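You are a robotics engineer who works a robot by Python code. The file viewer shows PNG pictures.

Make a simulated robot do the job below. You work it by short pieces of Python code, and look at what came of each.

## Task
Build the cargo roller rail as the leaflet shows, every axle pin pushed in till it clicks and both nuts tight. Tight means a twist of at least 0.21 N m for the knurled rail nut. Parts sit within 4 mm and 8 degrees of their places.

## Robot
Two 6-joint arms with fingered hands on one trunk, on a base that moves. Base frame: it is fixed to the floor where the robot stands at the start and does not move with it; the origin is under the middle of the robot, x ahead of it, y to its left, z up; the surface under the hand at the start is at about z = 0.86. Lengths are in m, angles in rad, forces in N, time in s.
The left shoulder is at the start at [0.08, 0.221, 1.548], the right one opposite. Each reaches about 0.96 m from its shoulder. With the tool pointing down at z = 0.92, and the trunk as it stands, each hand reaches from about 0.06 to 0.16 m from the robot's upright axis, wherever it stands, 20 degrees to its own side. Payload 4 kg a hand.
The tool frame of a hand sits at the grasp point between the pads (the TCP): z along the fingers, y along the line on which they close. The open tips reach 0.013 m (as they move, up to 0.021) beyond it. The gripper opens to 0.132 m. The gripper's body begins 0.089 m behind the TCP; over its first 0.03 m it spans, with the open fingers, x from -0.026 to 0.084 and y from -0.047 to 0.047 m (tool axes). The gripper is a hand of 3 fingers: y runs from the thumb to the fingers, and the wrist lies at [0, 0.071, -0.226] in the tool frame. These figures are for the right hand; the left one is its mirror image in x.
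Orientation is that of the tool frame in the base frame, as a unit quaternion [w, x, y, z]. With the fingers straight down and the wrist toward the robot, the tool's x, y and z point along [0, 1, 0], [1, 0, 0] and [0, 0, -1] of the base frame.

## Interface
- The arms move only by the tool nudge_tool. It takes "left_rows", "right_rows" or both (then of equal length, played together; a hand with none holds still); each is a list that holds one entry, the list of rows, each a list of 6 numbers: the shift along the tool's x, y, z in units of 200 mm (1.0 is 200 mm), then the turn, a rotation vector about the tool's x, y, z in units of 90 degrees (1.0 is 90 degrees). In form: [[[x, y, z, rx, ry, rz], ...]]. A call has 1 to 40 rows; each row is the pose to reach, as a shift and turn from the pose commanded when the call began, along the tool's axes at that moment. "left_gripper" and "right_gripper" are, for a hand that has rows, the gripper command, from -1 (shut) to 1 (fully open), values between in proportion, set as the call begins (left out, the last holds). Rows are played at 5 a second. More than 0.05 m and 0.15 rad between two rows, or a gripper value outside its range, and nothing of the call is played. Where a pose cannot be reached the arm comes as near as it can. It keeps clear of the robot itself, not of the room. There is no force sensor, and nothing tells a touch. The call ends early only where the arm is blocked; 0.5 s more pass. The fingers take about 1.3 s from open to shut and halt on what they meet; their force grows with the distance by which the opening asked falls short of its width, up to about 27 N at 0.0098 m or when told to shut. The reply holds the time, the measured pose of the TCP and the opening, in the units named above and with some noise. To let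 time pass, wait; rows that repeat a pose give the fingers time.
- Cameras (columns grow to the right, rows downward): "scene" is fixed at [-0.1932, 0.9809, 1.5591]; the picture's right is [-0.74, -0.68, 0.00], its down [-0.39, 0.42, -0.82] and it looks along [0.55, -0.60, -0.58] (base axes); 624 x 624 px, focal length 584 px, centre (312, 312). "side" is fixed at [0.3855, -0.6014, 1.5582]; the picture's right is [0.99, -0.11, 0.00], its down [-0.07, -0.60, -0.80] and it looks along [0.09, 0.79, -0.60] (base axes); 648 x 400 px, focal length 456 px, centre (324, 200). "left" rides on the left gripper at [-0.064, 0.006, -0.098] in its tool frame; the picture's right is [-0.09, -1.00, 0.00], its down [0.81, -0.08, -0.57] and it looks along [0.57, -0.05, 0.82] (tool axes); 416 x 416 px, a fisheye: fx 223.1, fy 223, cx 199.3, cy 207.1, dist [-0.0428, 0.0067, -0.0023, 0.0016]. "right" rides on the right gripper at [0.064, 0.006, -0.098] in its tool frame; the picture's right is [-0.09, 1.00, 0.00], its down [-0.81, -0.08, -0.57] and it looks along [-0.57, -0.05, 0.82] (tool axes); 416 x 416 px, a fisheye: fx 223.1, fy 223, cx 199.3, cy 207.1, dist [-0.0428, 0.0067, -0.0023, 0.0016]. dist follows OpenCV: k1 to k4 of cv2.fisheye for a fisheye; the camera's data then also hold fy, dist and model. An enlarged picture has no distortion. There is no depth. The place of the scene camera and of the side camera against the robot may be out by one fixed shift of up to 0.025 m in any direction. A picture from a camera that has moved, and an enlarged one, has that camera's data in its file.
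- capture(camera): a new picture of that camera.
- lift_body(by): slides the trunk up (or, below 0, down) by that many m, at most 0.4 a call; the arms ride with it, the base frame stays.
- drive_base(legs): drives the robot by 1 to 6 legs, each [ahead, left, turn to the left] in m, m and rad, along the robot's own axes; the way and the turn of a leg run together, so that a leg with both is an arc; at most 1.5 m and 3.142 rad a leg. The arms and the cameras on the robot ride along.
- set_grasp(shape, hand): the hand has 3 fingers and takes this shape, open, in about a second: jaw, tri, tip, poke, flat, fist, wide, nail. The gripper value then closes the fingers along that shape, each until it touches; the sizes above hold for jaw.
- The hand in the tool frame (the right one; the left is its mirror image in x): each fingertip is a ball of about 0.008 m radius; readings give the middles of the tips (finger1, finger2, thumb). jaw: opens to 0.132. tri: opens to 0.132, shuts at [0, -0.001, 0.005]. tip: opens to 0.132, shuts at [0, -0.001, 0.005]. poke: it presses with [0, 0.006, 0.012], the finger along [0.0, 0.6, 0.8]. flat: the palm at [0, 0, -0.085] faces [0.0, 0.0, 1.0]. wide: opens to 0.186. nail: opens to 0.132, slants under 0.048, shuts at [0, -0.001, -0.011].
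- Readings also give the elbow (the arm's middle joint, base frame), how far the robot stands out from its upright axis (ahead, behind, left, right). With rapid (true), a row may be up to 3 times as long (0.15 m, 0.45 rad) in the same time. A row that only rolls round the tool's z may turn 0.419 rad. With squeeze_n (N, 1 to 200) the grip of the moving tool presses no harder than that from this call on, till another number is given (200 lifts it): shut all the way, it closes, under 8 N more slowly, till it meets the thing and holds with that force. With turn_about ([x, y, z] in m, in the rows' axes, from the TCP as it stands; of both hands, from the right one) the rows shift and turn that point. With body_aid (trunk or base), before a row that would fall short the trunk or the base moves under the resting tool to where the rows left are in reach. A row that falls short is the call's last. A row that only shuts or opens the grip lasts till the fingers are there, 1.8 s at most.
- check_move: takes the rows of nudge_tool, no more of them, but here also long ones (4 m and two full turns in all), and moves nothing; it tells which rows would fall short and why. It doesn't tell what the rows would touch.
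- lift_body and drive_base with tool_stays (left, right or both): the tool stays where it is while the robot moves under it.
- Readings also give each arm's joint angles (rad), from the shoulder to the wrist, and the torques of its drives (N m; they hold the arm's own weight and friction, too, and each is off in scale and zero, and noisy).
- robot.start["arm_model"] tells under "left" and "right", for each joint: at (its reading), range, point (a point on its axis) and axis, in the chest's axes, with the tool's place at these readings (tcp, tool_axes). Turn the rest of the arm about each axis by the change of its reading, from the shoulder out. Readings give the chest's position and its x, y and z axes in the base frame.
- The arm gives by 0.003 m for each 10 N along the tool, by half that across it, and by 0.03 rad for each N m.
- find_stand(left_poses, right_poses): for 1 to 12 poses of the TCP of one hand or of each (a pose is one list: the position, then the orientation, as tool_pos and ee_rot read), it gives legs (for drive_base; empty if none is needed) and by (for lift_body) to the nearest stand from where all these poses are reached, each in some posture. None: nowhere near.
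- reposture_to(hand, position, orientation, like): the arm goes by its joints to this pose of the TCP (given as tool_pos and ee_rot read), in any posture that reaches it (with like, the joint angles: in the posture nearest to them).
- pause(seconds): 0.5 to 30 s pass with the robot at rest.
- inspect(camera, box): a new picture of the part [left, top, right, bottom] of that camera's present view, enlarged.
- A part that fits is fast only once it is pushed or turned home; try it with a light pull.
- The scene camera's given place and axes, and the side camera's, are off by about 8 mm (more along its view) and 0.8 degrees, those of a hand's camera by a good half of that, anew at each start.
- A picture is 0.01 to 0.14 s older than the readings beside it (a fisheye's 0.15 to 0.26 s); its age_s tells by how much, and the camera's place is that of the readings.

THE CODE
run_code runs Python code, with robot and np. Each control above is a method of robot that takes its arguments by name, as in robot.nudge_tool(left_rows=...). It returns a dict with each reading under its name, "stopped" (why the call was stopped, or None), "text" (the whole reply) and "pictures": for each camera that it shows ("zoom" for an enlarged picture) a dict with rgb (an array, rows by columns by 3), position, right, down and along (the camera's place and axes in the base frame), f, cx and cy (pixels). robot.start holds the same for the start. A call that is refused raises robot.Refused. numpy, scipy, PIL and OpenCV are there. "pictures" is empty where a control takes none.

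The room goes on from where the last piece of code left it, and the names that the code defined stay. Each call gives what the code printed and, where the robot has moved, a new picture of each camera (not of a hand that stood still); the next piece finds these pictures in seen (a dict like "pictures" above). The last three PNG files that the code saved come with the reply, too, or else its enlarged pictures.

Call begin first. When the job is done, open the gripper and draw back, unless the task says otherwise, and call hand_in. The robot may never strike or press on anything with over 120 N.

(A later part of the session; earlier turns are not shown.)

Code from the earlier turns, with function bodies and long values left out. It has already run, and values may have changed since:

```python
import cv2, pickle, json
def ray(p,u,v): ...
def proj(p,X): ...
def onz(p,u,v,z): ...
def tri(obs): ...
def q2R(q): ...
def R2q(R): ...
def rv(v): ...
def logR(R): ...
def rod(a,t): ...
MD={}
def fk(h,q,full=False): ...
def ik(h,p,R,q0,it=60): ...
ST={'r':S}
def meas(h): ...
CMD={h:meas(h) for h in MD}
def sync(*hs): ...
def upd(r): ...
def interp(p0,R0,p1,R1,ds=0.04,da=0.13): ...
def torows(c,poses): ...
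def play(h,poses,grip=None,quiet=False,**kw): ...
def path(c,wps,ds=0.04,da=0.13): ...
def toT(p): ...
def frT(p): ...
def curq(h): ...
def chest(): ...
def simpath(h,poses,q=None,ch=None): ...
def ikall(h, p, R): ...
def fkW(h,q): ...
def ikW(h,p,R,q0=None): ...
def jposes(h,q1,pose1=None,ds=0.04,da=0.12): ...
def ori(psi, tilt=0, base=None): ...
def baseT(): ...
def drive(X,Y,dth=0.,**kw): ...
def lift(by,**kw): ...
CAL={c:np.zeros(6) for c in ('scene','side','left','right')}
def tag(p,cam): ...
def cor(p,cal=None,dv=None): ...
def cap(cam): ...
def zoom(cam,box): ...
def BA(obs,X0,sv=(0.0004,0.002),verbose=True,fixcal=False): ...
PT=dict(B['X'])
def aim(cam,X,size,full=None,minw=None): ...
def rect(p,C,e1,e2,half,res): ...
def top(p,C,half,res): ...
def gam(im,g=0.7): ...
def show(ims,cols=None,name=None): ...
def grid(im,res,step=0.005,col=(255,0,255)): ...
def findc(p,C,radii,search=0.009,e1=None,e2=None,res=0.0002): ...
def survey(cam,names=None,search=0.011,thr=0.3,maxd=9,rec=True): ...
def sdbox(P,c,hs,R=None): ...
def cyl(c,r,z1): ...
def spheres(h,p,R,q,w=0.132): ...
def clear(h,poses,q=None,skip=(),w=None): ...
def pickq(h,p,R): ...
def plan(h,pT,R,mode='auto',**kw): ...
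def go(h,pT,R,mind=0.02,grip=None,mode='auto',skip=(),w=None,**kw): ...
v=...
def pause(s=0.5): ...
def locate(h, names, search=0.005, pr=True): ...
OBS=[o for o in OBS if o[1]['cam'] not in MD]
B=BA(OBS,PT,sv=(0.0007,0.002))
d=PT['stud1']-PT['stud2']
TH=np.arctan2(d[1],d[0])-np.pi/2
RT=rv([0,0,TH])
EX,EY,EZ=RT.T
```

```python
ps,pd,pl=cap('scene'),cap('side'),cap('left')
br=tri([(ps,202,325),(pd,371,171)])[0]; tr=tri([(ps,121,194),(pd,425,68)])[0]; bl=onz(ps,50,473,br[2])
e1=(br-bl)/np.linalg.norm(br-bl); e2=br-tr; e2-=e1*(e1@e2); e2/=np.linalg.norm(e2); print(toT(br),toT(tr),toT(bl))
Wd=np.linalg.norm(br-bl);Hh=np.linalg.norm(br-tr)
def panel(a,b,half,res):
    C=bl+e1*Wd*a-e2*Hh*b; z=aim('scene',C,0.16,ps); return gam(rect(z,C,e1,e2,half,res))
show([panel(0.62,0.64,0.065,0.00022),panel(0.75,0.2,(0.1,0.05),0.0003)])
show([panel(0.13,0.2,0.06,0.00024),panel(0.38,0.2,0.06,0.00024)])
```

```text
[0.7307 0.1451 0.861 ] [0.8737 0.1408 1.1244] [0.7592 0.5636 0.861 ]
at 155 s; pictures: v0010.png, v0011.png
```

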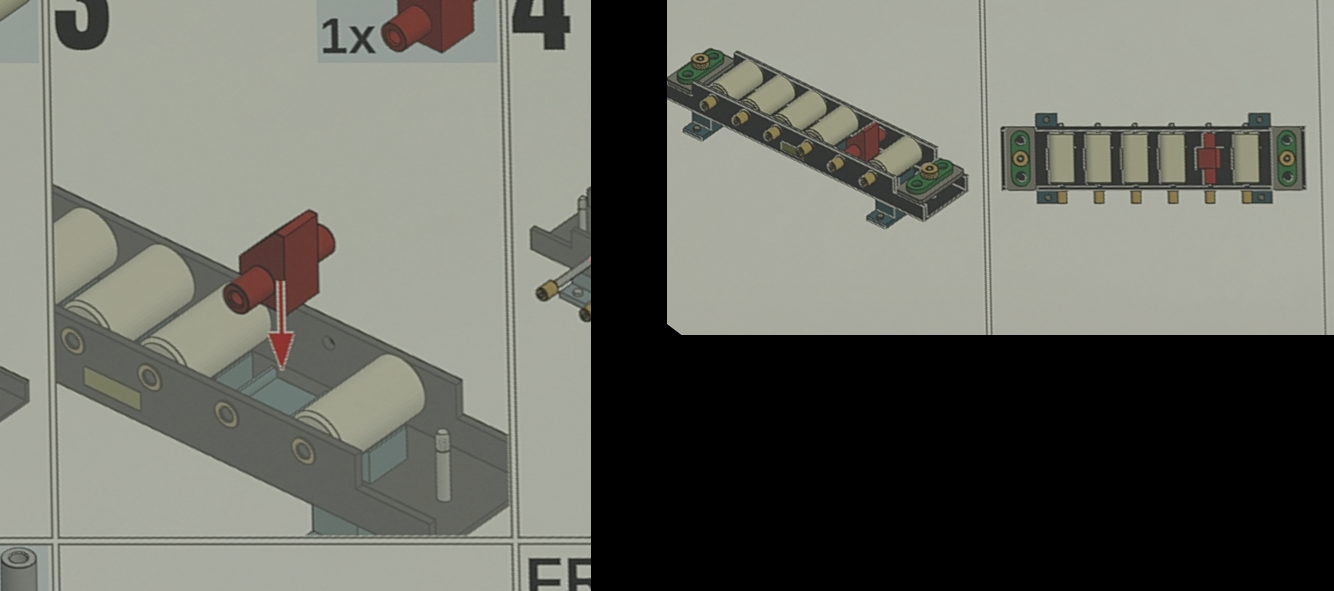

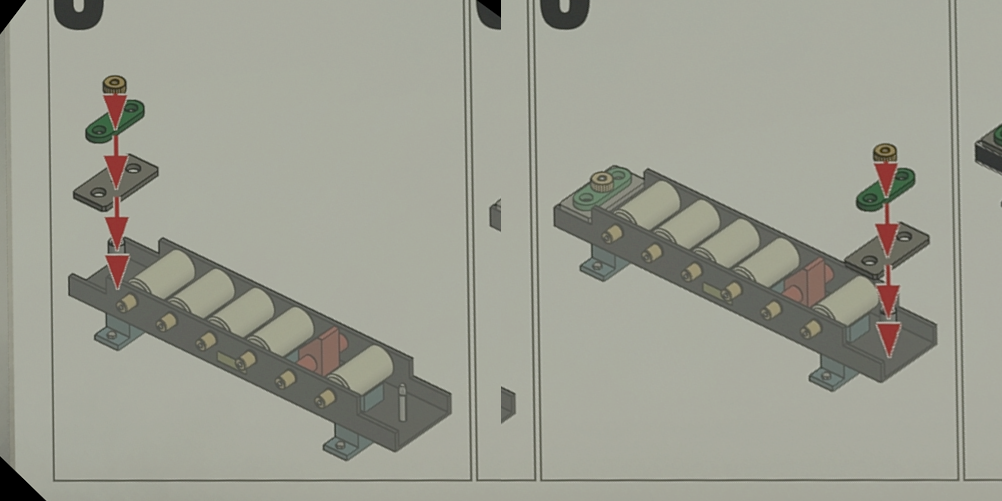

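```python
go('left',[0.50,0.42,1.15],ori(110,40),quiet=True)
go('left',[0.40,0.62,1.17],ori(150,0),quiet=True); pause()
ps,pd=cap('scene'),cap('side')
# bushings: clicks from the earlier zooms
bs=[(314,409),(363,334),(407.5,266),(447,205),(484,149),(517,99)]; bs=[(150+u*210/624,250+v*210/624) for u,v in bs]
bd=[(164,95),(191,124),(221,155),(252,188),(286,224),(324,263)]
def front(p,C,half,res): return rect(p,C,-EY,-EZ,half,res)
print(toT(onz(ps,*bs[0],0.935)),toT(onz(ps,*bs[5],0.935)))
# earlier side box was widened to the picture's aspect: 230..420 x 100..250 -> centre (325,175), height 150
bd=[(325+(u-324)*150/400,175+(v-200)*150/400) for u,v in bd]
BU=[]
for a,b in zip(bs,bd):
    X,e=tri([(ps,*a),(pd,*b)]); print(toT(X),e); BU.append(X)
v=[]
for k in range(6):
    ob=[]
    for cam,full in(('scene',ps),('side',pd)):
        z=aim(cam,BU[k],0.05,full); f=findc(z,BU[k],[0.0058,0.0098],0.004,-EY,-EZ); ob.append((z,*f['uv'])); v.append(f['vis']); print('%.2f'%f['score'],(f['r']*1000).round(1),end=' ')
    BU[k],e=tri(ob); print(toT(BU[k]),e)
show(v,6)
```

```text
NOT MOVED no ik
Traceback (most recent call last):
  File "code28", line 3, in <module>
    go('left',[0.40,0.62,1.17],ori(150,0),quiet=True); pause()
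    ~~^^^^^^^^^^^^^^^^^^^^^^^^^^^^^^^^^^^^^^^^^^^^^^^
  File "code19", line 60, in go
    if ps is None or c['d'][0]<mind or c['e']>2e-3: print('NOT MOVED',c); raise RuntimeError('plan')
                                                                          ^^^^^^^^^^^^^^^^^^^^^^^^^^
RuntimeError: plan
at 157 s; pictures: scene, left, side
```

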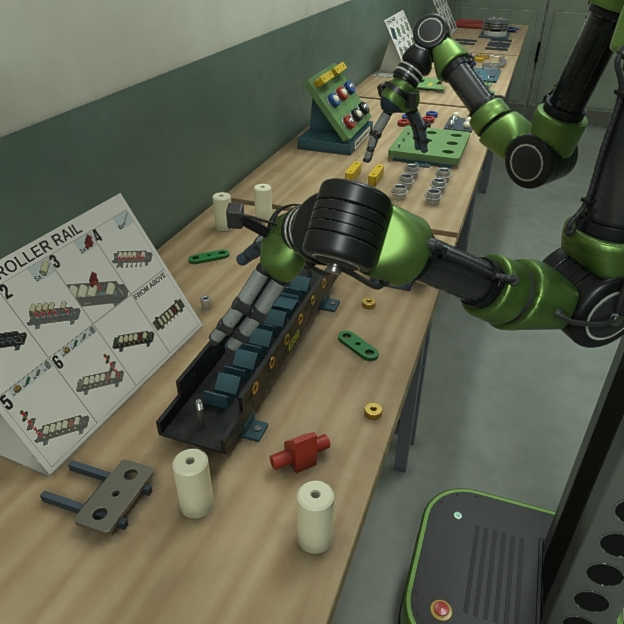

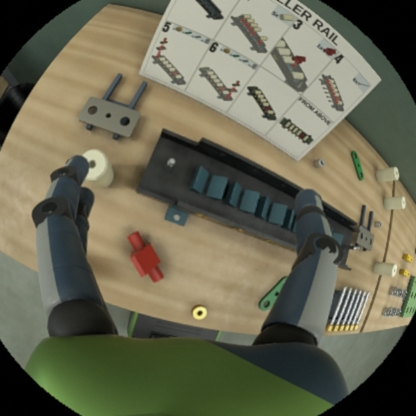

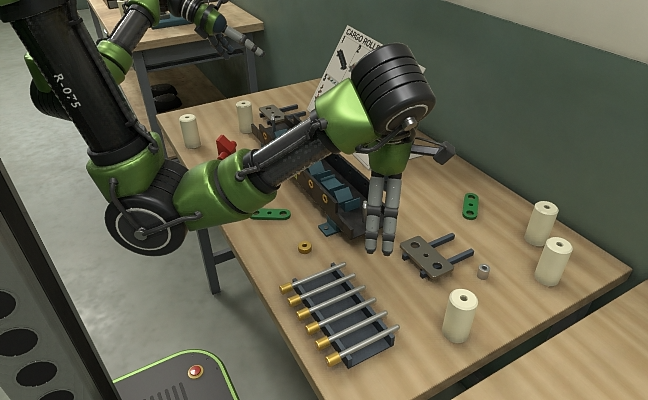

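```python
def gq(h,q,mind=0.03,grip=None,skip=(),**kw):
    ps_=jposes(h,np.array(q,float)); c=clear(h,ps_,skip=skip)
    if c['d'][0]<mind or c['e']>0.012: print('NOT MOVED',c); raise RuntimeError('plan')
    r=play(h,ps_,grip,**kw)
    if r['stopped']: raise RuntimeError('stopped')
    return r
def park(h,yaw=0.5,**kw):
    q=curq(h); return gq(h,[yaw,-0.55,2.45,0.4*np.sign(q[5]),-0.9,np.clip(q[5],-2,2)],**kw)
park('left'); park('right',0.7); pause()
ps,pd=cap('scene'),cap('side')
bs=[(314,409),(363,334),(407.5,266),(447,205),(484,149),(517,99)]; bs=[(150+u*210/624,250+v*210/624) for u,v in bs]
bd=[(164,95),(191,124),(221,155),(252,188),(286,224),(324,263)]
def front(p,C,half,res): return rect(p,C,-EY,-EZ,half,res)
bd=[(325+(u-324)*150/400,175+(v-200)*150/400) for u,v in bd]
BU=[]
for a,b in zip(bs,bd):
    X,e=tri([(ps,*a),(pd,*b)]); print(toT(X),e); BU.append(X)
v=[]
for k in range(6):
    ob=[]
    for cam,full in(('scene',ps),('side',pd)):
        z=aim(cam,BU[k],0.05,full); f=findc(z,BU[k],[0.0058,0.0098],0.004,-EY,-EZ); ob.append((z,*f['uv'])); v.append(f['vis']); print('%.2f'%f['score'],(f['r']*1000).round(1),end=' ')
    BU[k],e=tri(ob); print(toT(BU[k]),e)
show(v,6)
```

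```text
left at [0.4314 0.4791 1.1352] err mm [ 35.4 -17.4 -25.4] rot [-0.17   0.037 -0.11 ] w 0.1319
right at [ 0.3691 -0.3427  1.0998] err mm [ 30.3  18.4 -18.3] rot [0.117 0.072 0.12 ] w 0.1318
[0.5122 0.3543 0.9318] [0.0002 0.0002]
[0.5124 0.2861 0.9313] [0.0001 0.0001]
[0.5127 0.2174 0.931 ] [0.0001 0.0001]
[0.5126 0.1499 0.9312] [0.0002 0.0002]
[0.5122 0.0818 0.9317] [0.0002 0.0002]
[0.5125 0.0141 0.9317] [0.0001 0.0001]
0.86 [ 6.1 10. ] 0.02 [ 5.8 10.1] [0.5117 0.3531 0.9297] [0.0008 0.0008]
0.86 [ 6.1 10.1] 0.14 [5.6 9.7] [0.5125 0.2861 0.9316] [0.0007 0.0007]
0.81 [ 6.  10.1] 0.02 [5.7 9.8] [0.5133 0.2134 0.9271] [0.0006 0.0006]
0.80 [ 6.  10.1] 0.04 [6.1 9.5] [0.5114 0.1514 0.9324] [0.0001 0.0001]
0.27 [ 5.7 10. ] 0.08 [5.5 9.8] [0.5114 0.0856 0.9346] [0.001 0.001]
0.11 [5.8 9.5] 0.02 [ 5.5 10.2] [0.5112 0.0131 0.9327] [0.0014 0.0014]
at 161 s; pictures: scene, right, left, side, v0012.png
```

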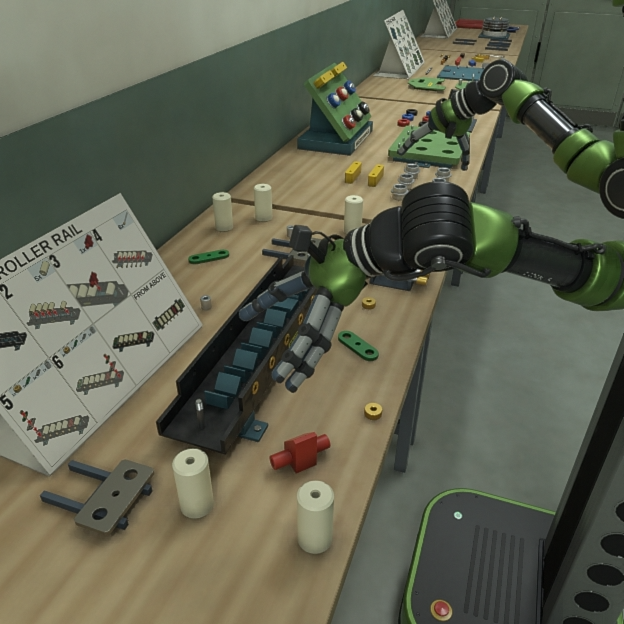

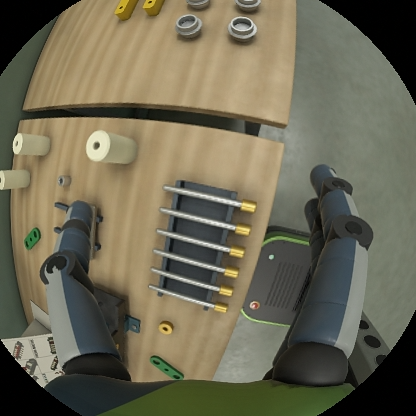

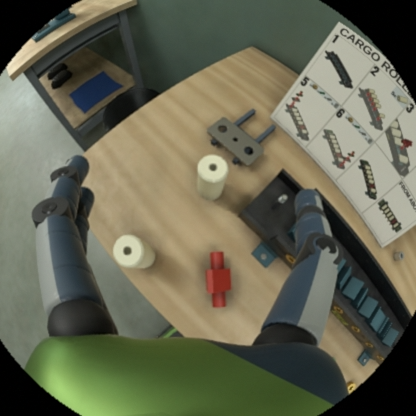

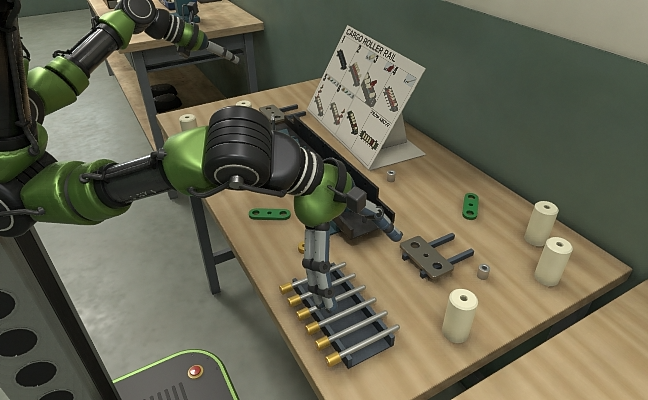

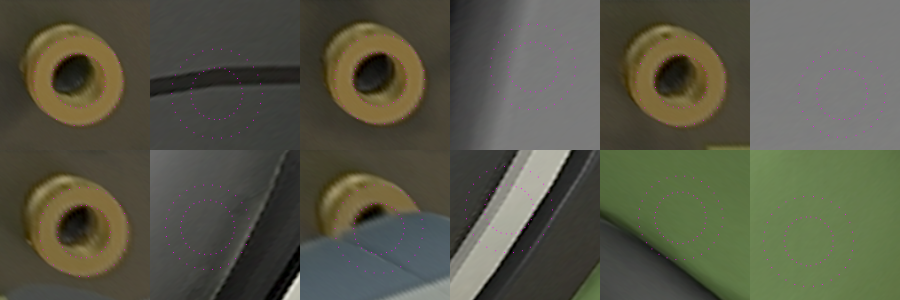

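```python
print(ST['r']['text'])
sync()
for h,yaw in (('left',0.5),('right',0.7)):
    q=curq(h); ps_=jposes(h,np.array([yaw,-0.55,2.45,0.4*np.sign(q[5]),-0.9,np.clip(q[5],-2,2)]))
    print(robot.check_move(**{h+'_rows':[torows(CMD[h],ps_)]})['text'])
    ps_=jposes(h,np.array([1.3,-0.2,2.2,0.4*np.sign(q[5]),-1.2,np.clip(q[5],-2,2)]))
    print(clear(h,ps_),robot.check_move(**{h+'_rows':[torows(CMD[h],ps_)]})['text'])
```

```text
clock: 160.9
left_tool_pos: [0.2045, 0.6118, 1.1355]
left_ee_rot: [0.347, -0.478, 0.765, 0.256]
left_grip_width: 0.1319
left_shape: jaw
left_fingertips: [[-0.0121, 0.0739, 0.0052], [0.0123, 0.0746, 0.0052], [0.001, -0.0743, 0.0036]]
left_joint angles: [0.534, -0.443, 0.0, 2.386, 0.576, -1.08, 1.367]
left_joint torques: [0.77, 2.94, 1.76, 8.89, -0.02, 0.51, -0.22]
left_elbow: [-0.1194, 0.2046, 1.1939]
right_tool_pos: [0.4745, -0.1679, 1.0997]
right_ee_rot: [0.031, 0.867, -0.429, 0.251]
right_grip_width: 0.1318
right_shape: jaw
right_fingertips: [[0.0111, 0.0735, 0.0047], [-0.0118, 0.0731, 0.0049], [-0.0008, -0.0749, 0.0039]]
right_joint angles: [0.686, -0.436, 0.0, 2.391, 0.478, -1.103, 2.004]
right_joint torques: [0.84, 2.3, 1.95, 7.91, 0.22, 0.41, 0.12]
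right_elbow: [0.0131, -0.0633, 1.1929]
trunk travel left (down, up): [-0.801, 0.039]
robot x, y, heading: [-0.0333, 0.0767, 0.404]
stands out: [0.498, 0.29, 0.473, 0.47]
chest position: [-0.0312, 0.0764, 1.5485]
chest axes: [[0.9179, 0.3969, -0.0004], [-0.3969, 0.9179, -0.0001], [0.0004, 0.0003, 1.0]]
left hand would fall short: row 1, 2 (row 1: the arm would meet the robot's body; short by 0.028 m and 0.122 rad; no clear posture reaches the last pose from here; it does with the base 0.0 m ahead and 0.1 to the left; it does with the tool turned by [-0.227, -0.035, -0.122] rad about the base axes; with body_aid the robot looks for a place from which the rows are in reach)
left fingertips at the last pose, as now bent (base frame): [[0.098, 0.646, 1.183], [0.092, 0.635, 1.163], [0.235, 0.596, 1.151]]
{'d': (0.147, 'other', 1), 'e': 0.0, 'marg': 0.21, 'jump': 0.09, 'q': array([ 1.3 , -0.2 ,  2.2 ,  0.4 , -1.2 ,  1.37])} every row is in reach
left fingertips at the last pose, as now bent (base frame): [[-0.189, 0.756, 1.151], [-0.188, 0.74, 1.133], [-0.052, 0.798, 1.107]]
right hand would fall short: row 1, 2 (row 1: the arm would meet the robot's body; short by 0.025 m and 0.122 rad; no clear posture reaches the last pose from here; it does with the base 0.1 m ahead and 0.0 to the left; it does with the tool turned by [-0.087, 0.192, -0.157] rad about the base axes; with body_aid the robot looks for a place from which the rows are in reach)
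right fingertips at the last pose, as now bent (base frame): [[0.401, -0.247, 1.106], [0.392, -0.23, 1.093], [0.517, -0.156, 1.131]]
{'d': (0.153, 'other', 0), 'e': 0.0, 'marg': 0.21, 'jump': 0.1, 'q': array([ 1.3, -0.2,  2.2,  0.4, -1.2,  2. ])} every row is in reach
right fingertips at the last pose, as now bent (base frame): [[0.329, -0.443, 1.085], [0.328, -0.422, 1.073], [0.477, -0.419, 1.09]]
at 161 s; pictures: scene, side
```

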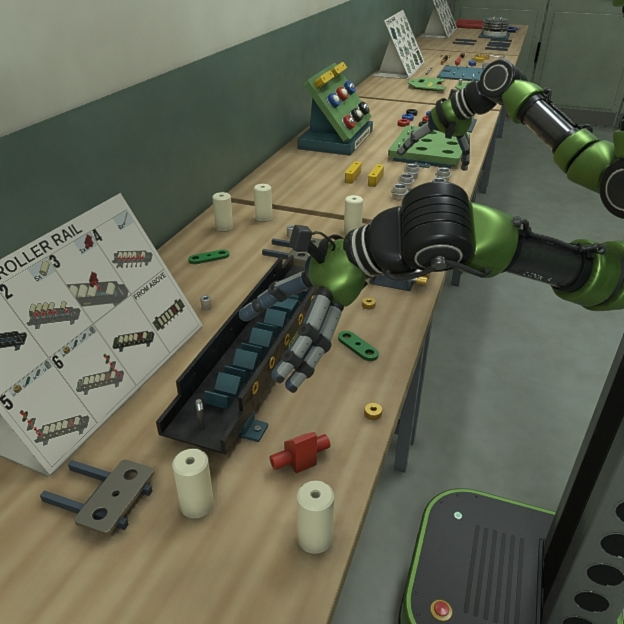

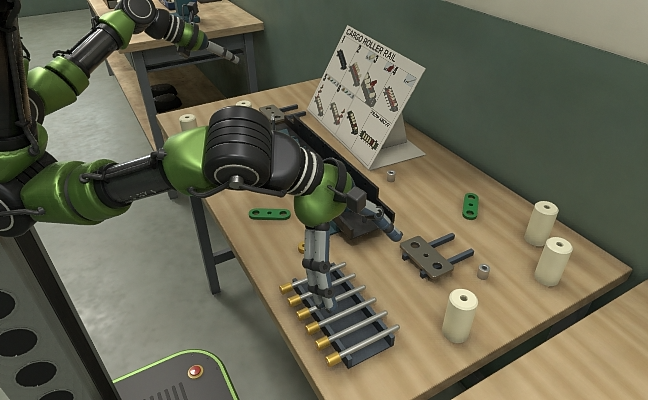

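```python
def play(h,poses,grip=None,quiet=False,check=True,**kw):
    i=0;r=None
    while i<len(poses):
        ch=[]
        for P in poses[i:i+40]:
            if ch and np.linalg.norm(logR(CMD[h][1].T@P[1]))>2.9: break
            ch.append(P)
        a={h+'_rows':[torows(CMD[h],ch)]}
        if check:
            t=robot.check_move(**a)['text']
            if 'every row is in reach' not in t: print('CHECK:',t); raise RuntimeError('reach')
        if grip is not None: a[h+'_gripper']=float(grip)
        r=upd(robot.nudge_tool(**a,**kw)); i+=len(ch)
        CMD[h]=(np.array(ch[-1][0],float),np.array(ch[-1][1]))
        extra=[l for l in r['text'].split('\n') if not l.startswith(('clock','left_','right_','trunk tr','robot x','stands out','chest','left joints','right joints'))]
        if extra: print('NOTE',extra)
        if r['stopped'] or 'short' in r['text']:
            print('STOPPED',r['stopped']); sync(h); r['stopped']=r['stopped'] or 'short'; break
    p,R=meas(h)
    if not quiet: print(h,'at',toT(p),'err mm',(RT.T@(p-CMD[h][0])*1000).round(1),'rot',(RT.T@logR(R@CMD[h][1].T)).round(3),'w',r[h+'_grip_width'])
    return r
def park(h,yaw=1.4,**kw):
    q=curq(h); return gq(h,[yaw,-0.2,2.2,0.4*np.sign(q[5]),-1.2,np.clip(q[5],-2,2)],**kw)
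park('left'); park('right'); pause()
ps,pd=cap('scene'),cap('side')
BU=[frT([0.5124,0.354-0.068*k,0.9314]) for k in range(6)]
v=[]
for k in range(6):
    ob=[]
    for cam,full in(('scene',ps),('side',pd)):
        z=aim(cam,BU[k],0.05,full); f=findc(z,BU[k],[0.006,0.010],0.003,-EY,-EZ); ob.append((z,*f['uv'])); v.append(f['vis']); print('%.2f'%f['score'],(f['r']*1000).round(1),end=' ')
    BU[k],e=tri(ob); print(toT(BU[k]),e)
zs=[zoom('scene',[150,350,280,480]),zoom('scene',[240,230,350,340])]
show(zs[0]); show(zs[1])
zd=[zoom('side',[300,165,420,239]),zoom('side',[235,100,343,167])]
show([gam(z['rgb']) for z in zd],1)
```

```text
left at [0.1506 0.7655 1.1257] err mm [-0.5  1.9 -0.3] rot [-0.006  0.002  0.002] w 0.1319
right at [ 0.1597 -0.5574  1.086 ] err mm [ 1.2  0.5 -1.5] rot [ 0.002 -0.004  0.001] w 0.1318
0.91 [ 6.1 10.1] 0.79 [ 6.1 10. ] [0.5119 0.3541 0.9311] [0.0001 0.0001]
0.92 [ 6.  10.1] 0.77 [ 6.1 10.1] [0.5118 0.2861 0.9312] [0.0001 0.0001]
0.86 [ 6.  10.1] 0.82 [ 6.1 10.1] [0.5118 0.2181 0.9312] [0. 0.]
0.84 [ 6.  10.1] 0.82 [ 6.1 10.1] [0.5118 0.1501 0.9313] [0. 0.]
0.78 [ 6.  10.1] 0.84 [ 6.1 10. ] [0.5118 0.0821 0.9314] [0. 0.]
0.88 [ 6.  10.1] 0.82 [ 6.1 10.1] [0.5118 0.0141 0.9314] [0. 0.]
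at 167 s; pictures: scene, right, left, side, v0013.png, v0014.png, v0015.png
```

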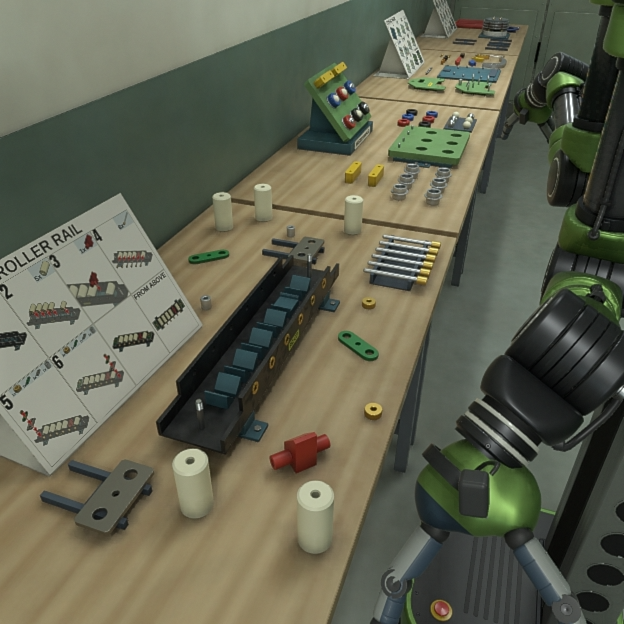

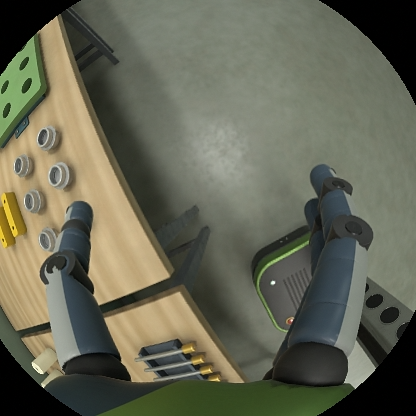

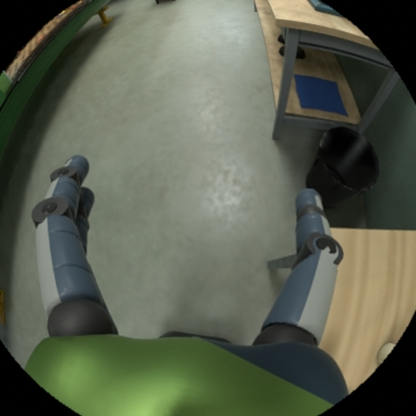

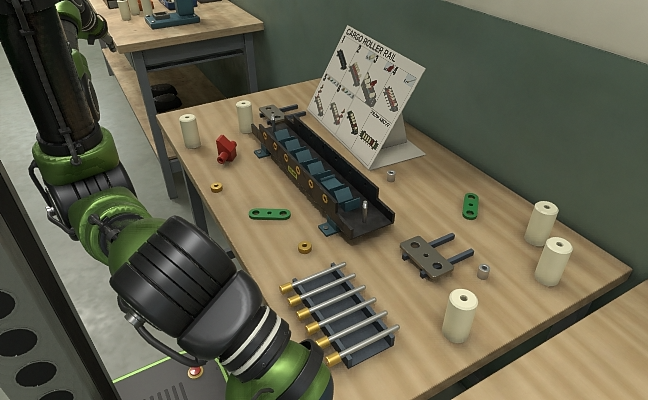

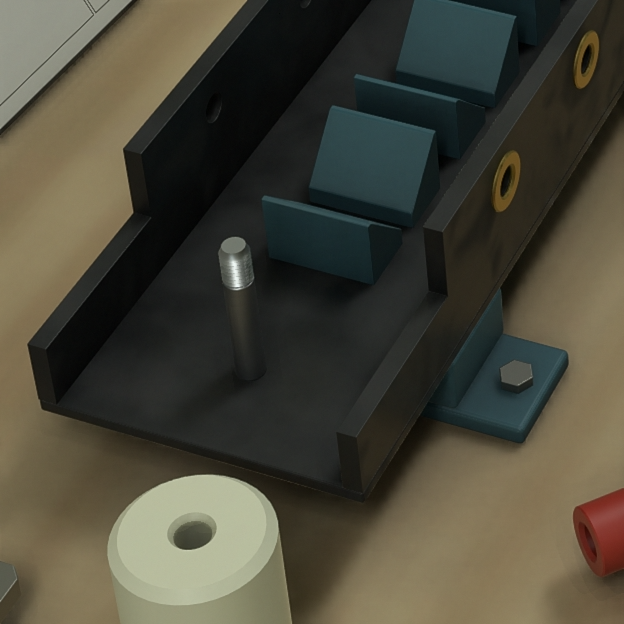

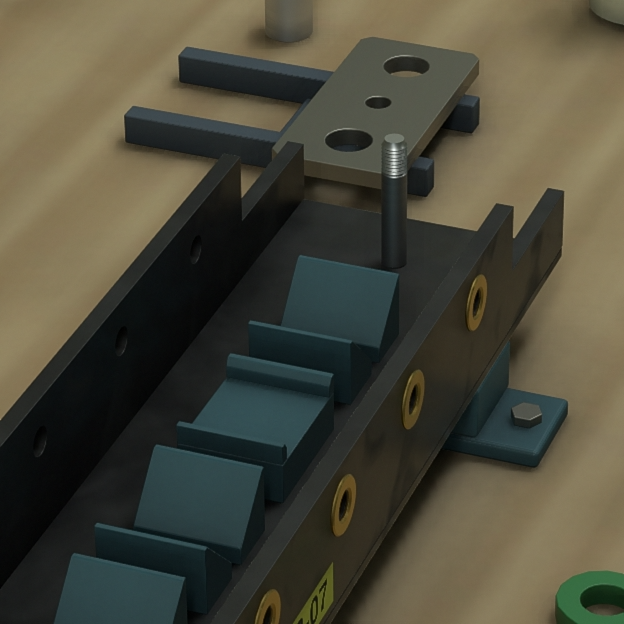

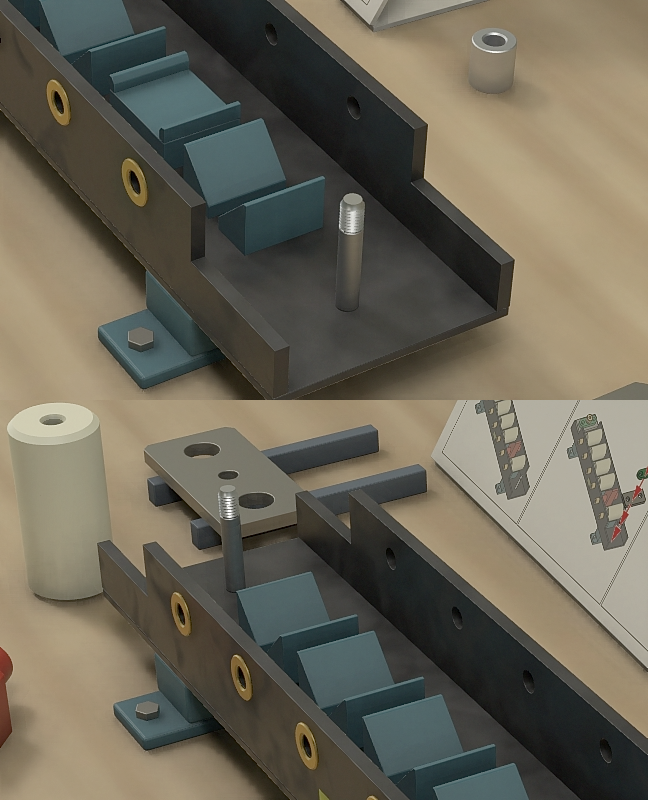

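```python
for n,a,b in [('farup in',(240,157),(413,127)),('farup out',(222,154),(427,123)),('nearup in',(496,204),(206,205)),('nearup out',(513,207),(192,209)),('nearlow in',(548,189),(289,347)),('nearlow out',(564,191),(274,351)),('farlow out',(287,141),(514,260)),('farlow in',(303,144),(500,264)),
 ('c6R far',(300,257),(324,177)),('c6R near',(398,272),(245,204)),('c6L far',(250,321),(262,118)),('c6L near',(351,340),(185,144)),('seatR far',(229,355),(240,102)),('seatR near',(332,374),(161,128)),('seatL far',(178,423),(188,51)),('seatL near',(286,445),(112,74)),('studbase',(394,262),(348,305)),('thread',(394,174),(350,229))]:
    X,e=tri([(zs[1],*a),(zd[0],*b)]); print(n,toT(X),e.round(4)[0])
PW=frT([0.413,0.41,0.89])
za=aim('scene',PW,0.13,ps); zb=aim('side',PW,0.13,pd); show([gam(za['rgb']),gam(zb['rgb'])])
RK=frT([0.41,-0.235,0.89])
zc=aim('scene',RK,0.24,ps); ze=aim('side',RK,0.22,pd); show([gam(zc['rgb']),gam(ze['rgb'])])
```

```text
farup in [ 0.6221 -0.0298  0.9479] 0.0001
farup out [ 0.6294 -0.0298  0.9476] 0.0001
nearup in [ 0.5203 -0.0313  0.9465] 0.0002
nearup out [ 0.5137 -0.0311  0.9468] 0.0001
nearlow in [ 0.52   -0.0958  0.9189] 0.0001
nearlow out [ 0.5133 -0.0955  0.9194] 0.0001
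farlow out [ 0.6291 -0.0956  0.9194] 0.0003
farlow in [ 0.6222 -0.0953  0.9197] 0.0002
c6R far [ 0.591  -0.0109  0.921 ] 0.0003
c6R near [ 0.5515 -0.0112  0.9221] 0.0002
c6L far [0.5909 0.0391 0.9216] 0.0001
c6L near [0.5515 0.039  0.9218] 0.0
seatR far [0.5913 0.0584 0.9184] 0.0002
seatR near [0.5511 0.0585 0.9188] 0.0004
seatL far [0.5916 0.1054 0.9185] 0.0005
seatL near [0.5513 0.1056 0.9189] 0.0009
studbase [ 0.5715 -0.0614  0.8945] 0.0001
thread [ 0.5711 -0.0605  0.9341] 0.0001
at 167 s; pictures: v0016.png, v0017.png
```

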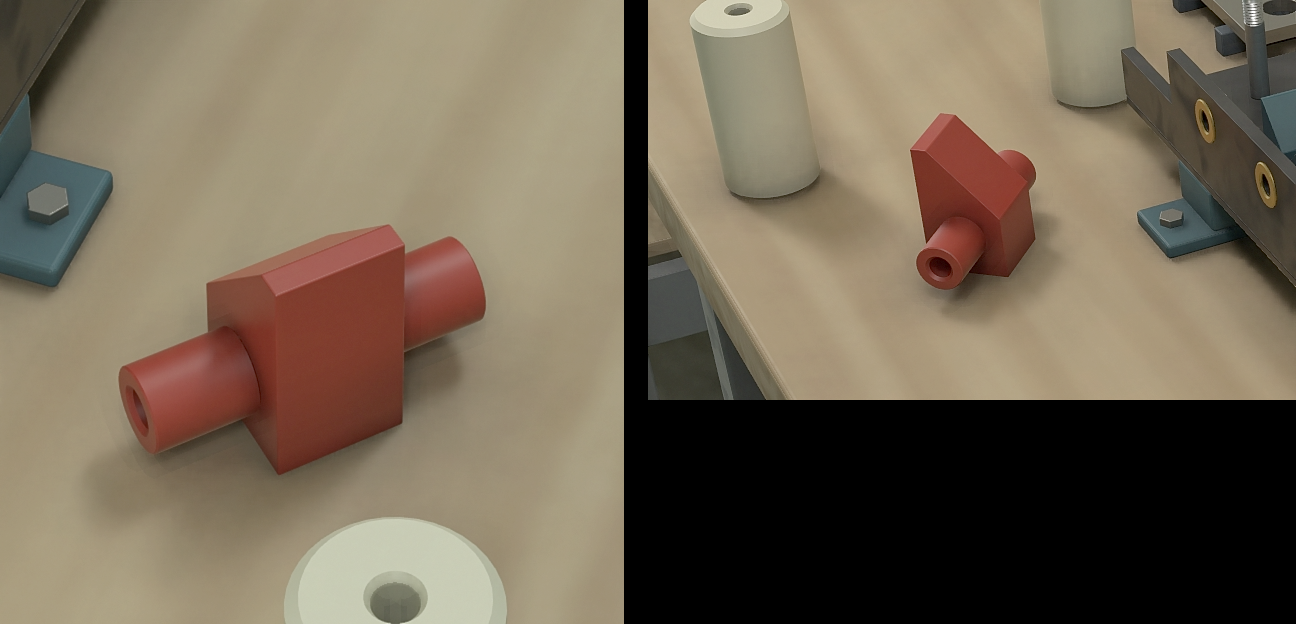

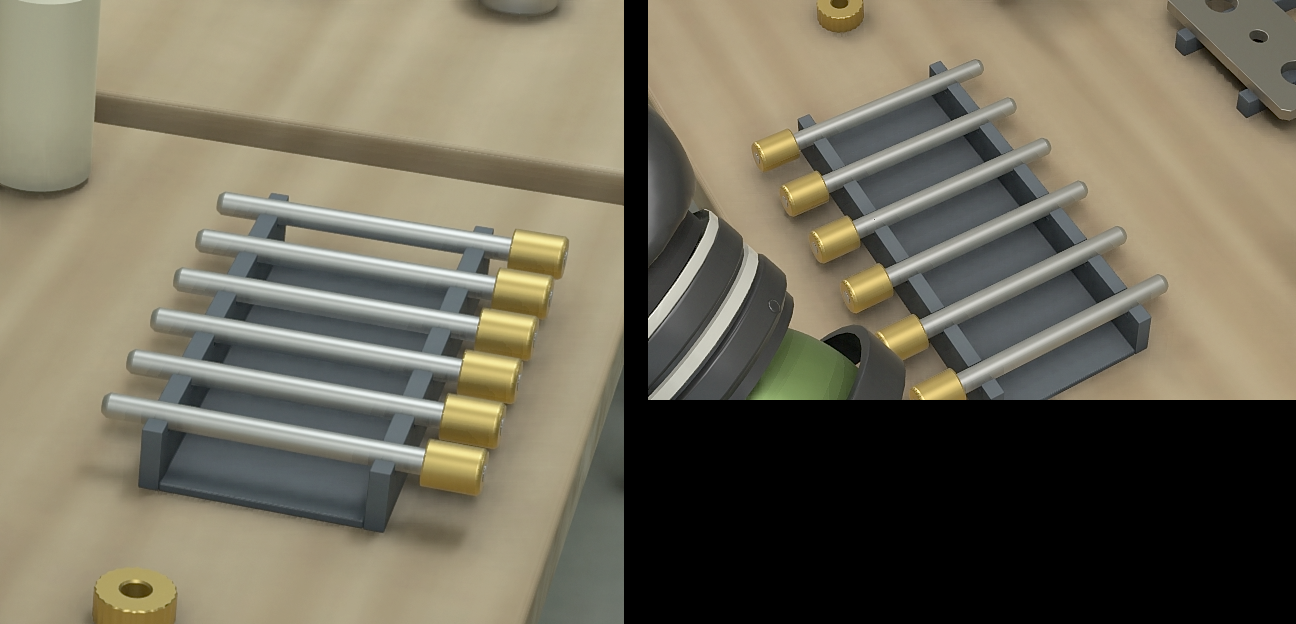

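```python
for n,a,b in [('talltop X+',(276,296),(292,114)),('talltop X-',(405,246),(263,151)),('ridge X+',(264,273),(307,115)),('ridge X-',(390,225),(277,150)),('low X+',(207,284),(381,189)),('low X-',(330,234),(352,221))]:
    X,e=tri([(za,*a),(zb,*b)]); print(n,toT(X),e.round(4)[0])
print('bottom',toT(onz(za,279,474,0.859)),toT(onz(za,402,422,0.859)),toT(onz(zb,360,277,0.859)),toT(onz(zb,387,238,0.859)))
print('boss',toT(tri([(za,470,277),(zb,293,268)])[0]),toT(tri([(za,137,409),(zb,370,168)])[0]))
for k,(a,b) in enumerate([((104,406),(333,67)),((128,362),(366,105)),((152,320),(400,146)),((175,279),(437,189)),((197,240),(476,235)),((219,202),(517,283))]):
    X,e=tri([(zc,*a),(ze,*b)]); print('tip',k,toT(X),e.round(4)[0])
print('head end',toT(tri([(zc,484,472),(ze,112,153)])[0]),'head start',toT(tri([(zc,424,463),(ze,146,143)])[0]))
print('rack',toT(tri([(zc,143,429),(ze,290,61)])[0]),toT(tri([(zc,392,472),(ze,150,120)])[0]),toT(onz(zc,139,487,0.859)),toT(onz(zc,384,531,0.859)),toT(onz(zc,365,528,0.859)),toT(onz(zc,158,490,0.859)))
print('roller base',toT(onz(zb,772-648,198,0.859)))
```

```text
talltop X+ [0.4117 0.4373 0.9236] 0.0002
talltop X- [0.3883 0.4107 0.9231] 0.0
ridge X+ [0.4171 0.4317 0.9241] 0.0
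ridge X- [0.3937 0.4063 0.9242] 0.0
low X+ [0.4415 0.4092 0.8885] 0.0006
low X- [0.4177 0.3839 0.8906] 0.0002
bottom [0.4121 0.4367 0.859 ] [0.3886 0.4102 0.859 ] [0.4176 0.3853 0.859 ] [0.4415 0.4127 0.859 ]
boss [0.3832 0.3753 0.8795] [0.447  0.4456 0.8795]
tip 0 [ 0.4702 -0.1462  0.8835] 0.0001
tip 1 [ 0.4705 -0.1821  0.8837] 0.0001
tip 2 [ 0.4703 -0.2182  0.8837] 0.0001
tip 3 [ 0.4704 -0.2545  0.8839] 0.0
tip 4 [ 0.4704 -0.2907  0.8839] 0.0001
tip 5 [ 0.4701 -0.3267  0.8845] 0.0
head end [ 0.3255 -0.1447  0.8858] head start [ 0.347  -0.1458  0.8841]
rack [ 0.4502 -0.1308  0.8855] [ 0.3563 -0.1325  0.8857] [ 0.4511 -0.1327  0.859 ] [ 0.3568 -0.1338  0.859 ] [ 0.3639 -0.1335  0.859 ] [ 0.4438 -0.1331  0.859 ]
roller base [0.3416 0.5149 0.859 ]
at 167 s; pictures: none, as the robot has not moved
```

```python
go('left',[0.40,0.55,1.10],ori(-160,0))
def shape(h,s): r=upd(robot.set_grasp(shape=s,hand=h)); return r
def grip(h,g,n=1,quiet=False,**kw):
    r=play(h,[CMD[h]]*n,g,quiet=True,check=False,**kw)
    if not quiet: print('w',r[h+'_grip_width'],np.array(r[h+'_fingertips']).round(4).tolist())
    return r
def handview(h,cam='scene',half=(0.085,0.075),res=0.0006):
    p,R=meas(h); C=p+R@[0,0,-0.05]; z=aim(cam,C,0.22); return z
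ims=[]
for s,gs in (('jaw',(1,0,-0.3,-0.85)),('tri',(0,-0.7)),('tip',(-0.3,-0.7))):
    shape('left',s)
    for g in gs:
        print(s,g,end=' '); grip('left',g); pause(); z=handview('left'); ims.append(cv2.resize(gam(z['rgb']),(330,330),interpolation=cv2.INTER_AREA))
show(ims,4)
```

```text
left at [0.398  0.5505 1.1023] err mm [-2.   0.5  2.3] rot [-0.006  0.    -0.003] w 0.1319
jaw 1 w 0.1319 [[-0.0121, 0.0739, 0.0052], [0.0123, 0.0746, 0.0052], [0.001, -0.0743, 0.0036]]
jaw 0 w 0.0653 [[-0.0126, 0.042, 0.0053], [0.0121, 0.0407, 0.0049], [0.0001, -0.0418, 0.0042]]
jaw -0.3 w 0.0461 [[-0.0123, 0.0308, 0.0049], [0.0125, 0.0309, 0.0051], [-0.0001, -0.0323, 0.0041]]
jaw -0.85 w 0.0095 [[-0.0115, 0.0135, 0.0044], [0.0132, 0.0126, 0.0043], [-0.0006, -0.0147, 0.0041]]
tri 0 w 0.0659 [[-0.0119, 0.0412, 0.0051], [0.0123, 0.0416, 0.0046], [0.0, -0.0424, 0.0039]]
tri -0.7 w 0.0195 [[-0.0112, 0.0173, 0.0044], [0.0115, 0.0173, 0.005], [-0.0002, -0.0193, 0.0034]]
tip -0.3 w 0.0461 [[-0.0117, 0.0309, 0.0049], [0.0119, 0.0311, 0.0051], [-0.0001, -0.031, 0.0042]]
tip -0.7 w 0.0191 [[-0.0117, 0.0159, 0.0042], [0.0123, 0.016, 0.0042], [-0.0002, -0.016, 0.0039]]
at 189 s; pictures: scene, left, side, v0018.png
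```

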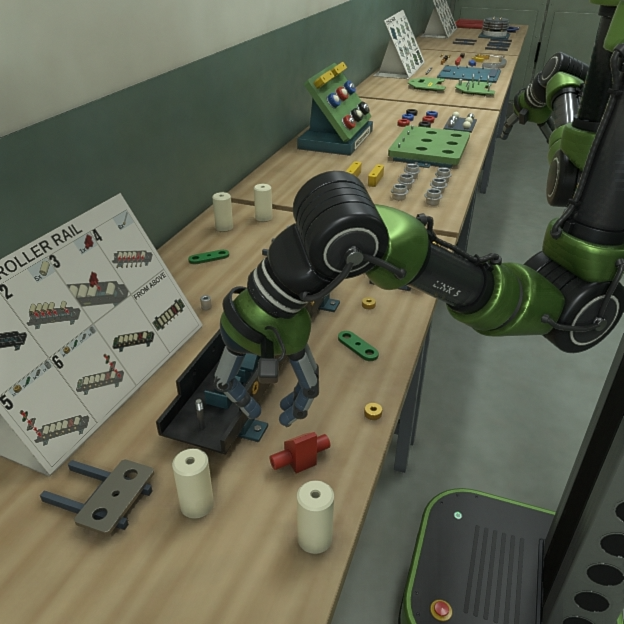

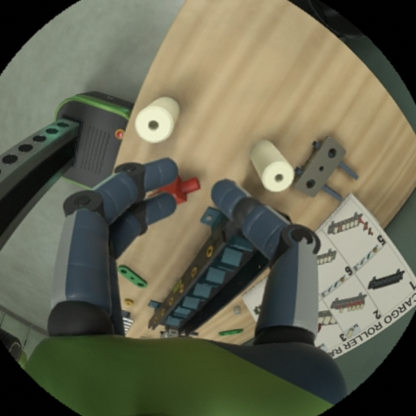

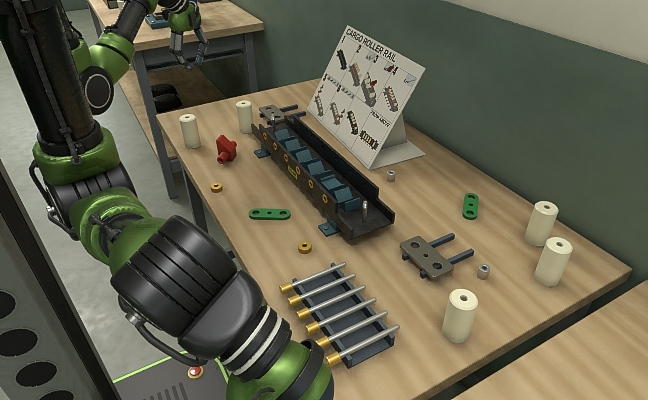

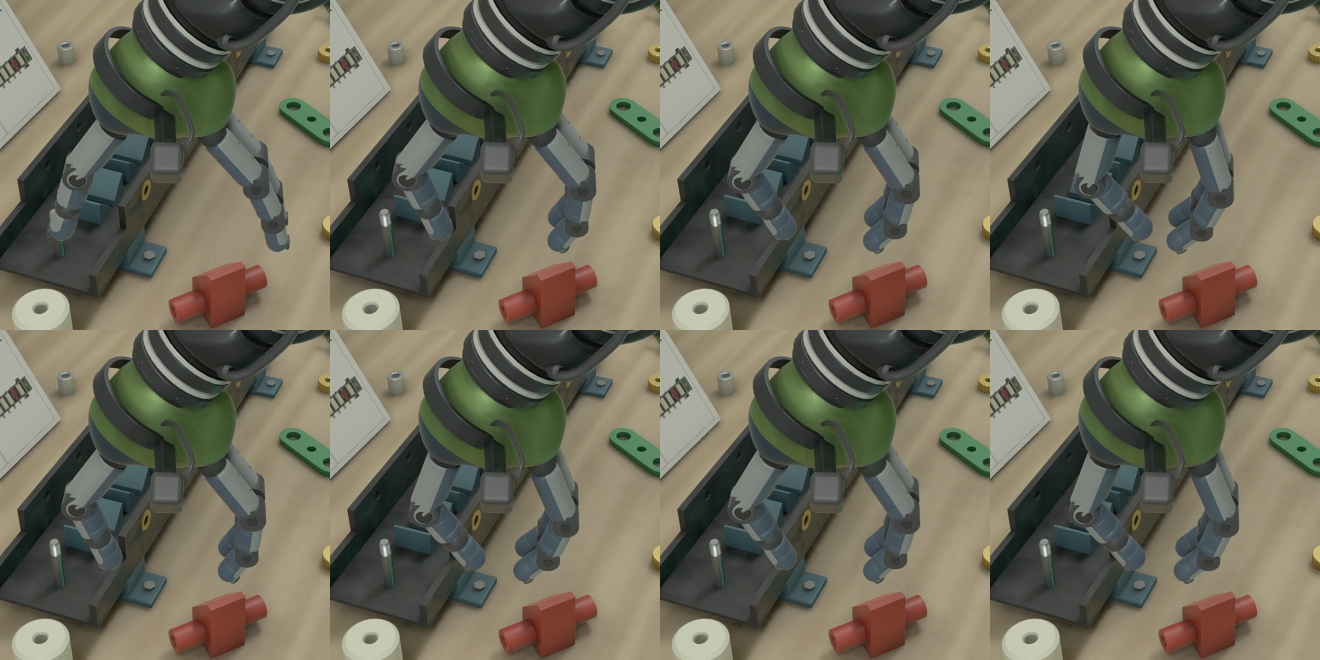

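```python
pT=np.array([0.40,0.60,1.10]); x=-(cap('scene')['position']-frT(pT+[0,0,0.04])); x/=np.linalg.norm(x)
z_=np.array([0,0,-1.]); z_-=x*(x@z_); z_/=np.linalg.norm(z_); R=np.c_[x,np.cross(z_,x),z_]
print(plan('left',pT,R)[1]); go('left',pT,R)
ims=[]
for s,gs in (('jaw',(-0.15,-0.3,-0.6,-0.88)),('tip',(-0.3,-0.88)),('nail',(-0.5,-0.88))):
    shape('left',s)
    for g in gs:
        print(s,g,end=' '); grip('left',g); pause(); p,R=meas('left'); C=p+R@[0,0,-0.04]; z=aim('scene',C,0.2)
        ims.append(grid(gam(rect(z,C,R[:,1],R[:,2],(0.07,0.06),0.00042)),0.00042,0.01))
show(ims,4)
```

```text
{'d': (0.132, 'rollerA', 2, 0), 'e': 0.0, 'marg': 0.04, 'jump': 0.16, 'q': array([ 0.37, -0.03,  1.98, -0.69, -1.24,  2.96])}
left at [0.4003 0.5998 1.0987] err mm [ 0.3 -0.2 -1.3] rot [-0.008  0.002 -0.003] w 0.0206
jaw -0.15 w 0.0499 [[-0.0124, 0.0331, 0.0056], [0.012, 0.0331, 0.0046], [-0.0006, -0.0336, 0.0035]]
jaw -0.3 w 0.0439 [[-0.0125, 0.0295, 0.0053], [0.012, 0.0298, 0.0057], [0.0, -0.0288, 0.004]]
jaw -0.6 w 0.0248 [[-0.0125, 0.0188, 0.0051], [0.0118, 0.0189, 0.0052], [-0.0004, -0.0201, 0.0041]]
jaw -0.88 w 0.008 [[-0.0118, 0.0116, 0.004], [0.0116, 0.0119, 0.0053], [0.0002, -0.0129, 0.0041]]
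tip -0.3 w 0.0459 [[-0.0118, 0.0306, 0.0048], [0.0124, 0.0304, 0.0049], [0.0001, -0.0326, 0.0035]]
tip -0.88 w 0.0077 [[-0.0123, 0.0121, 0.0051], [0.0121, 0.0121, 0.0047], [0.0002, -0.0135, 0.0039]]
nail -0.5 w 0.0341 [[-0.0121, 0.0244, -0.0107], [0.0117, 0.0242, -0.0109], [-0.0004, -0.0261, -0.0123]]
nail -0.88 w 0.0082 [[-0.0121, 0.0113, -0.011], [0.0126, 0.0113, -0.0111], [0.0001, -0.0122, -0.0134]]
at 211 s; pictures: scene, left, side, v0019.png
```

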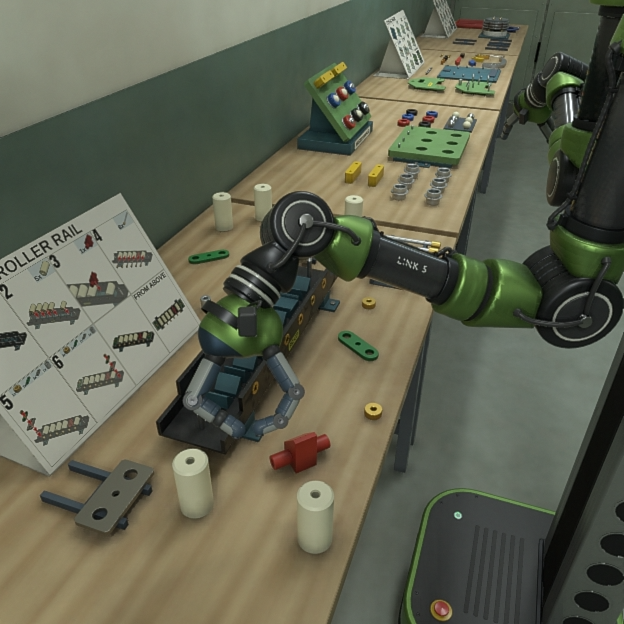

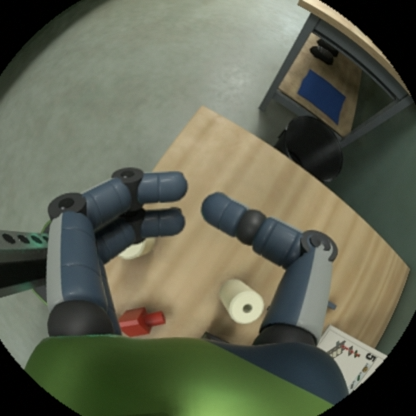

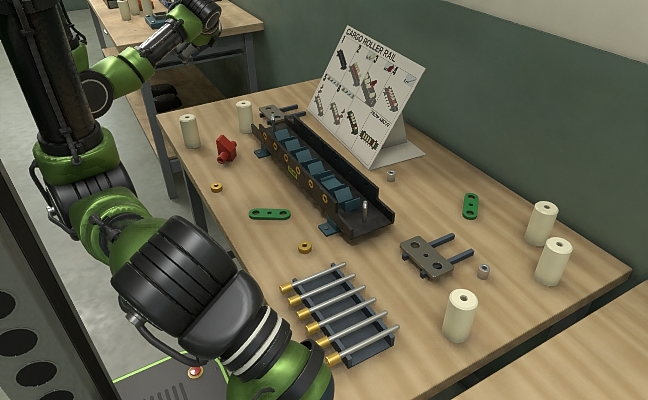

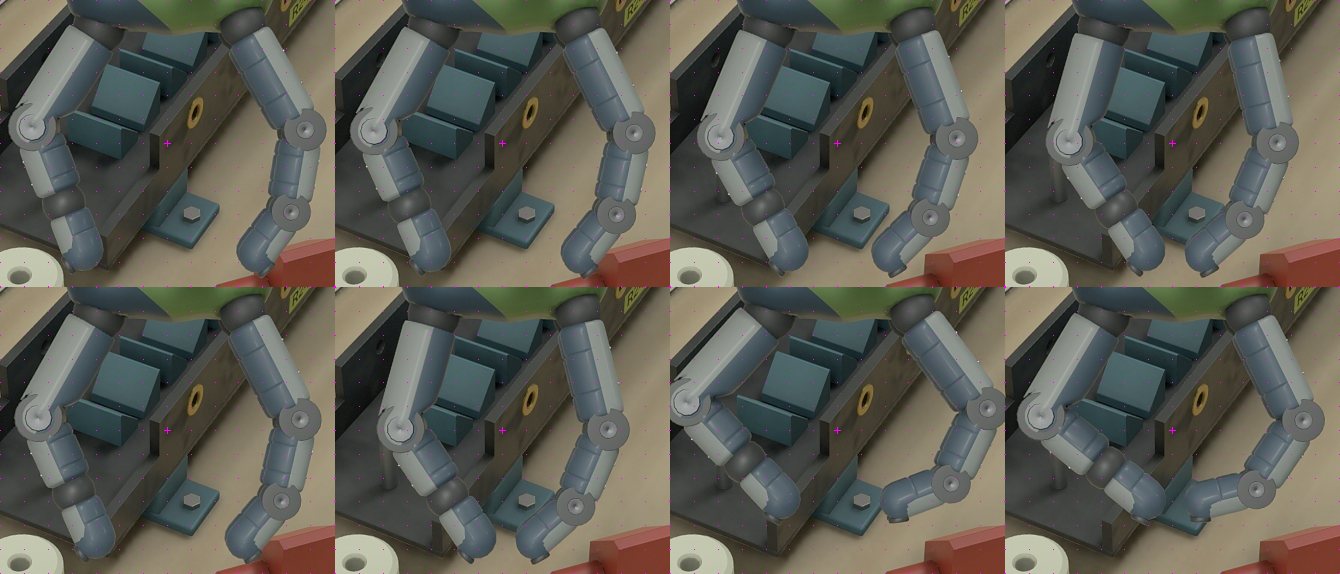

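```python
def gw(w): return float(np.clip(2*w/0.132-1,-1,1))
shape('left','jaw')
for w in (0.056,0.046,0.052,0.066,0.046,0.050,0.02,0.008,0.016,0.03):
    r=grip('left',gw(w),quiet=True); a=r['left_grip_width']; r=pause(); print(w,a,r['left_grip_width'],np.array(r['left_fingertips'])[:,1])
grip('left',1,quiet=True)
park('left')
pT=np.array([0.15,-0.40,0.93]); R=ori(-90,60)
R=rv([0,0,0.5])@R
print(plan('right',pT,R)[1])
zoom('side',[130,130,330,400]); zoom('scene',[380,230,624,500])
```

```text
0.056 0.0559 0.0565 [ 0.0353  0.0367 -0.0366]
0.046 0.0425 0.0451 [ 0.0316  0.0318 -0.0318]
0.052 0.0512 0.051 [ 0.0345  0.0333 -0.0351]
0.066 0.0659 0.0659 [ 0.0411  0.0404 -0.0423]
0.046 0.0467 0.047 [ 0.0312  0.0306 -0.032 ]
0.05 0.0506 0.0507 [ 0.033   0.0332 -0.034 ]
0.02 0.019 0.0191 [ 0.0168  0.0165 -0.0185]
0.008 0.0091 0.0076 [ 0.0121  0.0119 -0.0135]
0.016 0.0155 0.0155 [ 0.0161  0.0159 -0.0172]
0.03 0.0289 0.0289 [ 0.0235  0.0228 -0.0238]
left at [0.1551 0.7201 1.0911] err mm [-3.   0.   2.1] rot [-0.003  0.001  0.004] w 0.1319
no ik
at 230 s; pictures: scene, left, side, 566_zoom.png, 567_zoom.png
```

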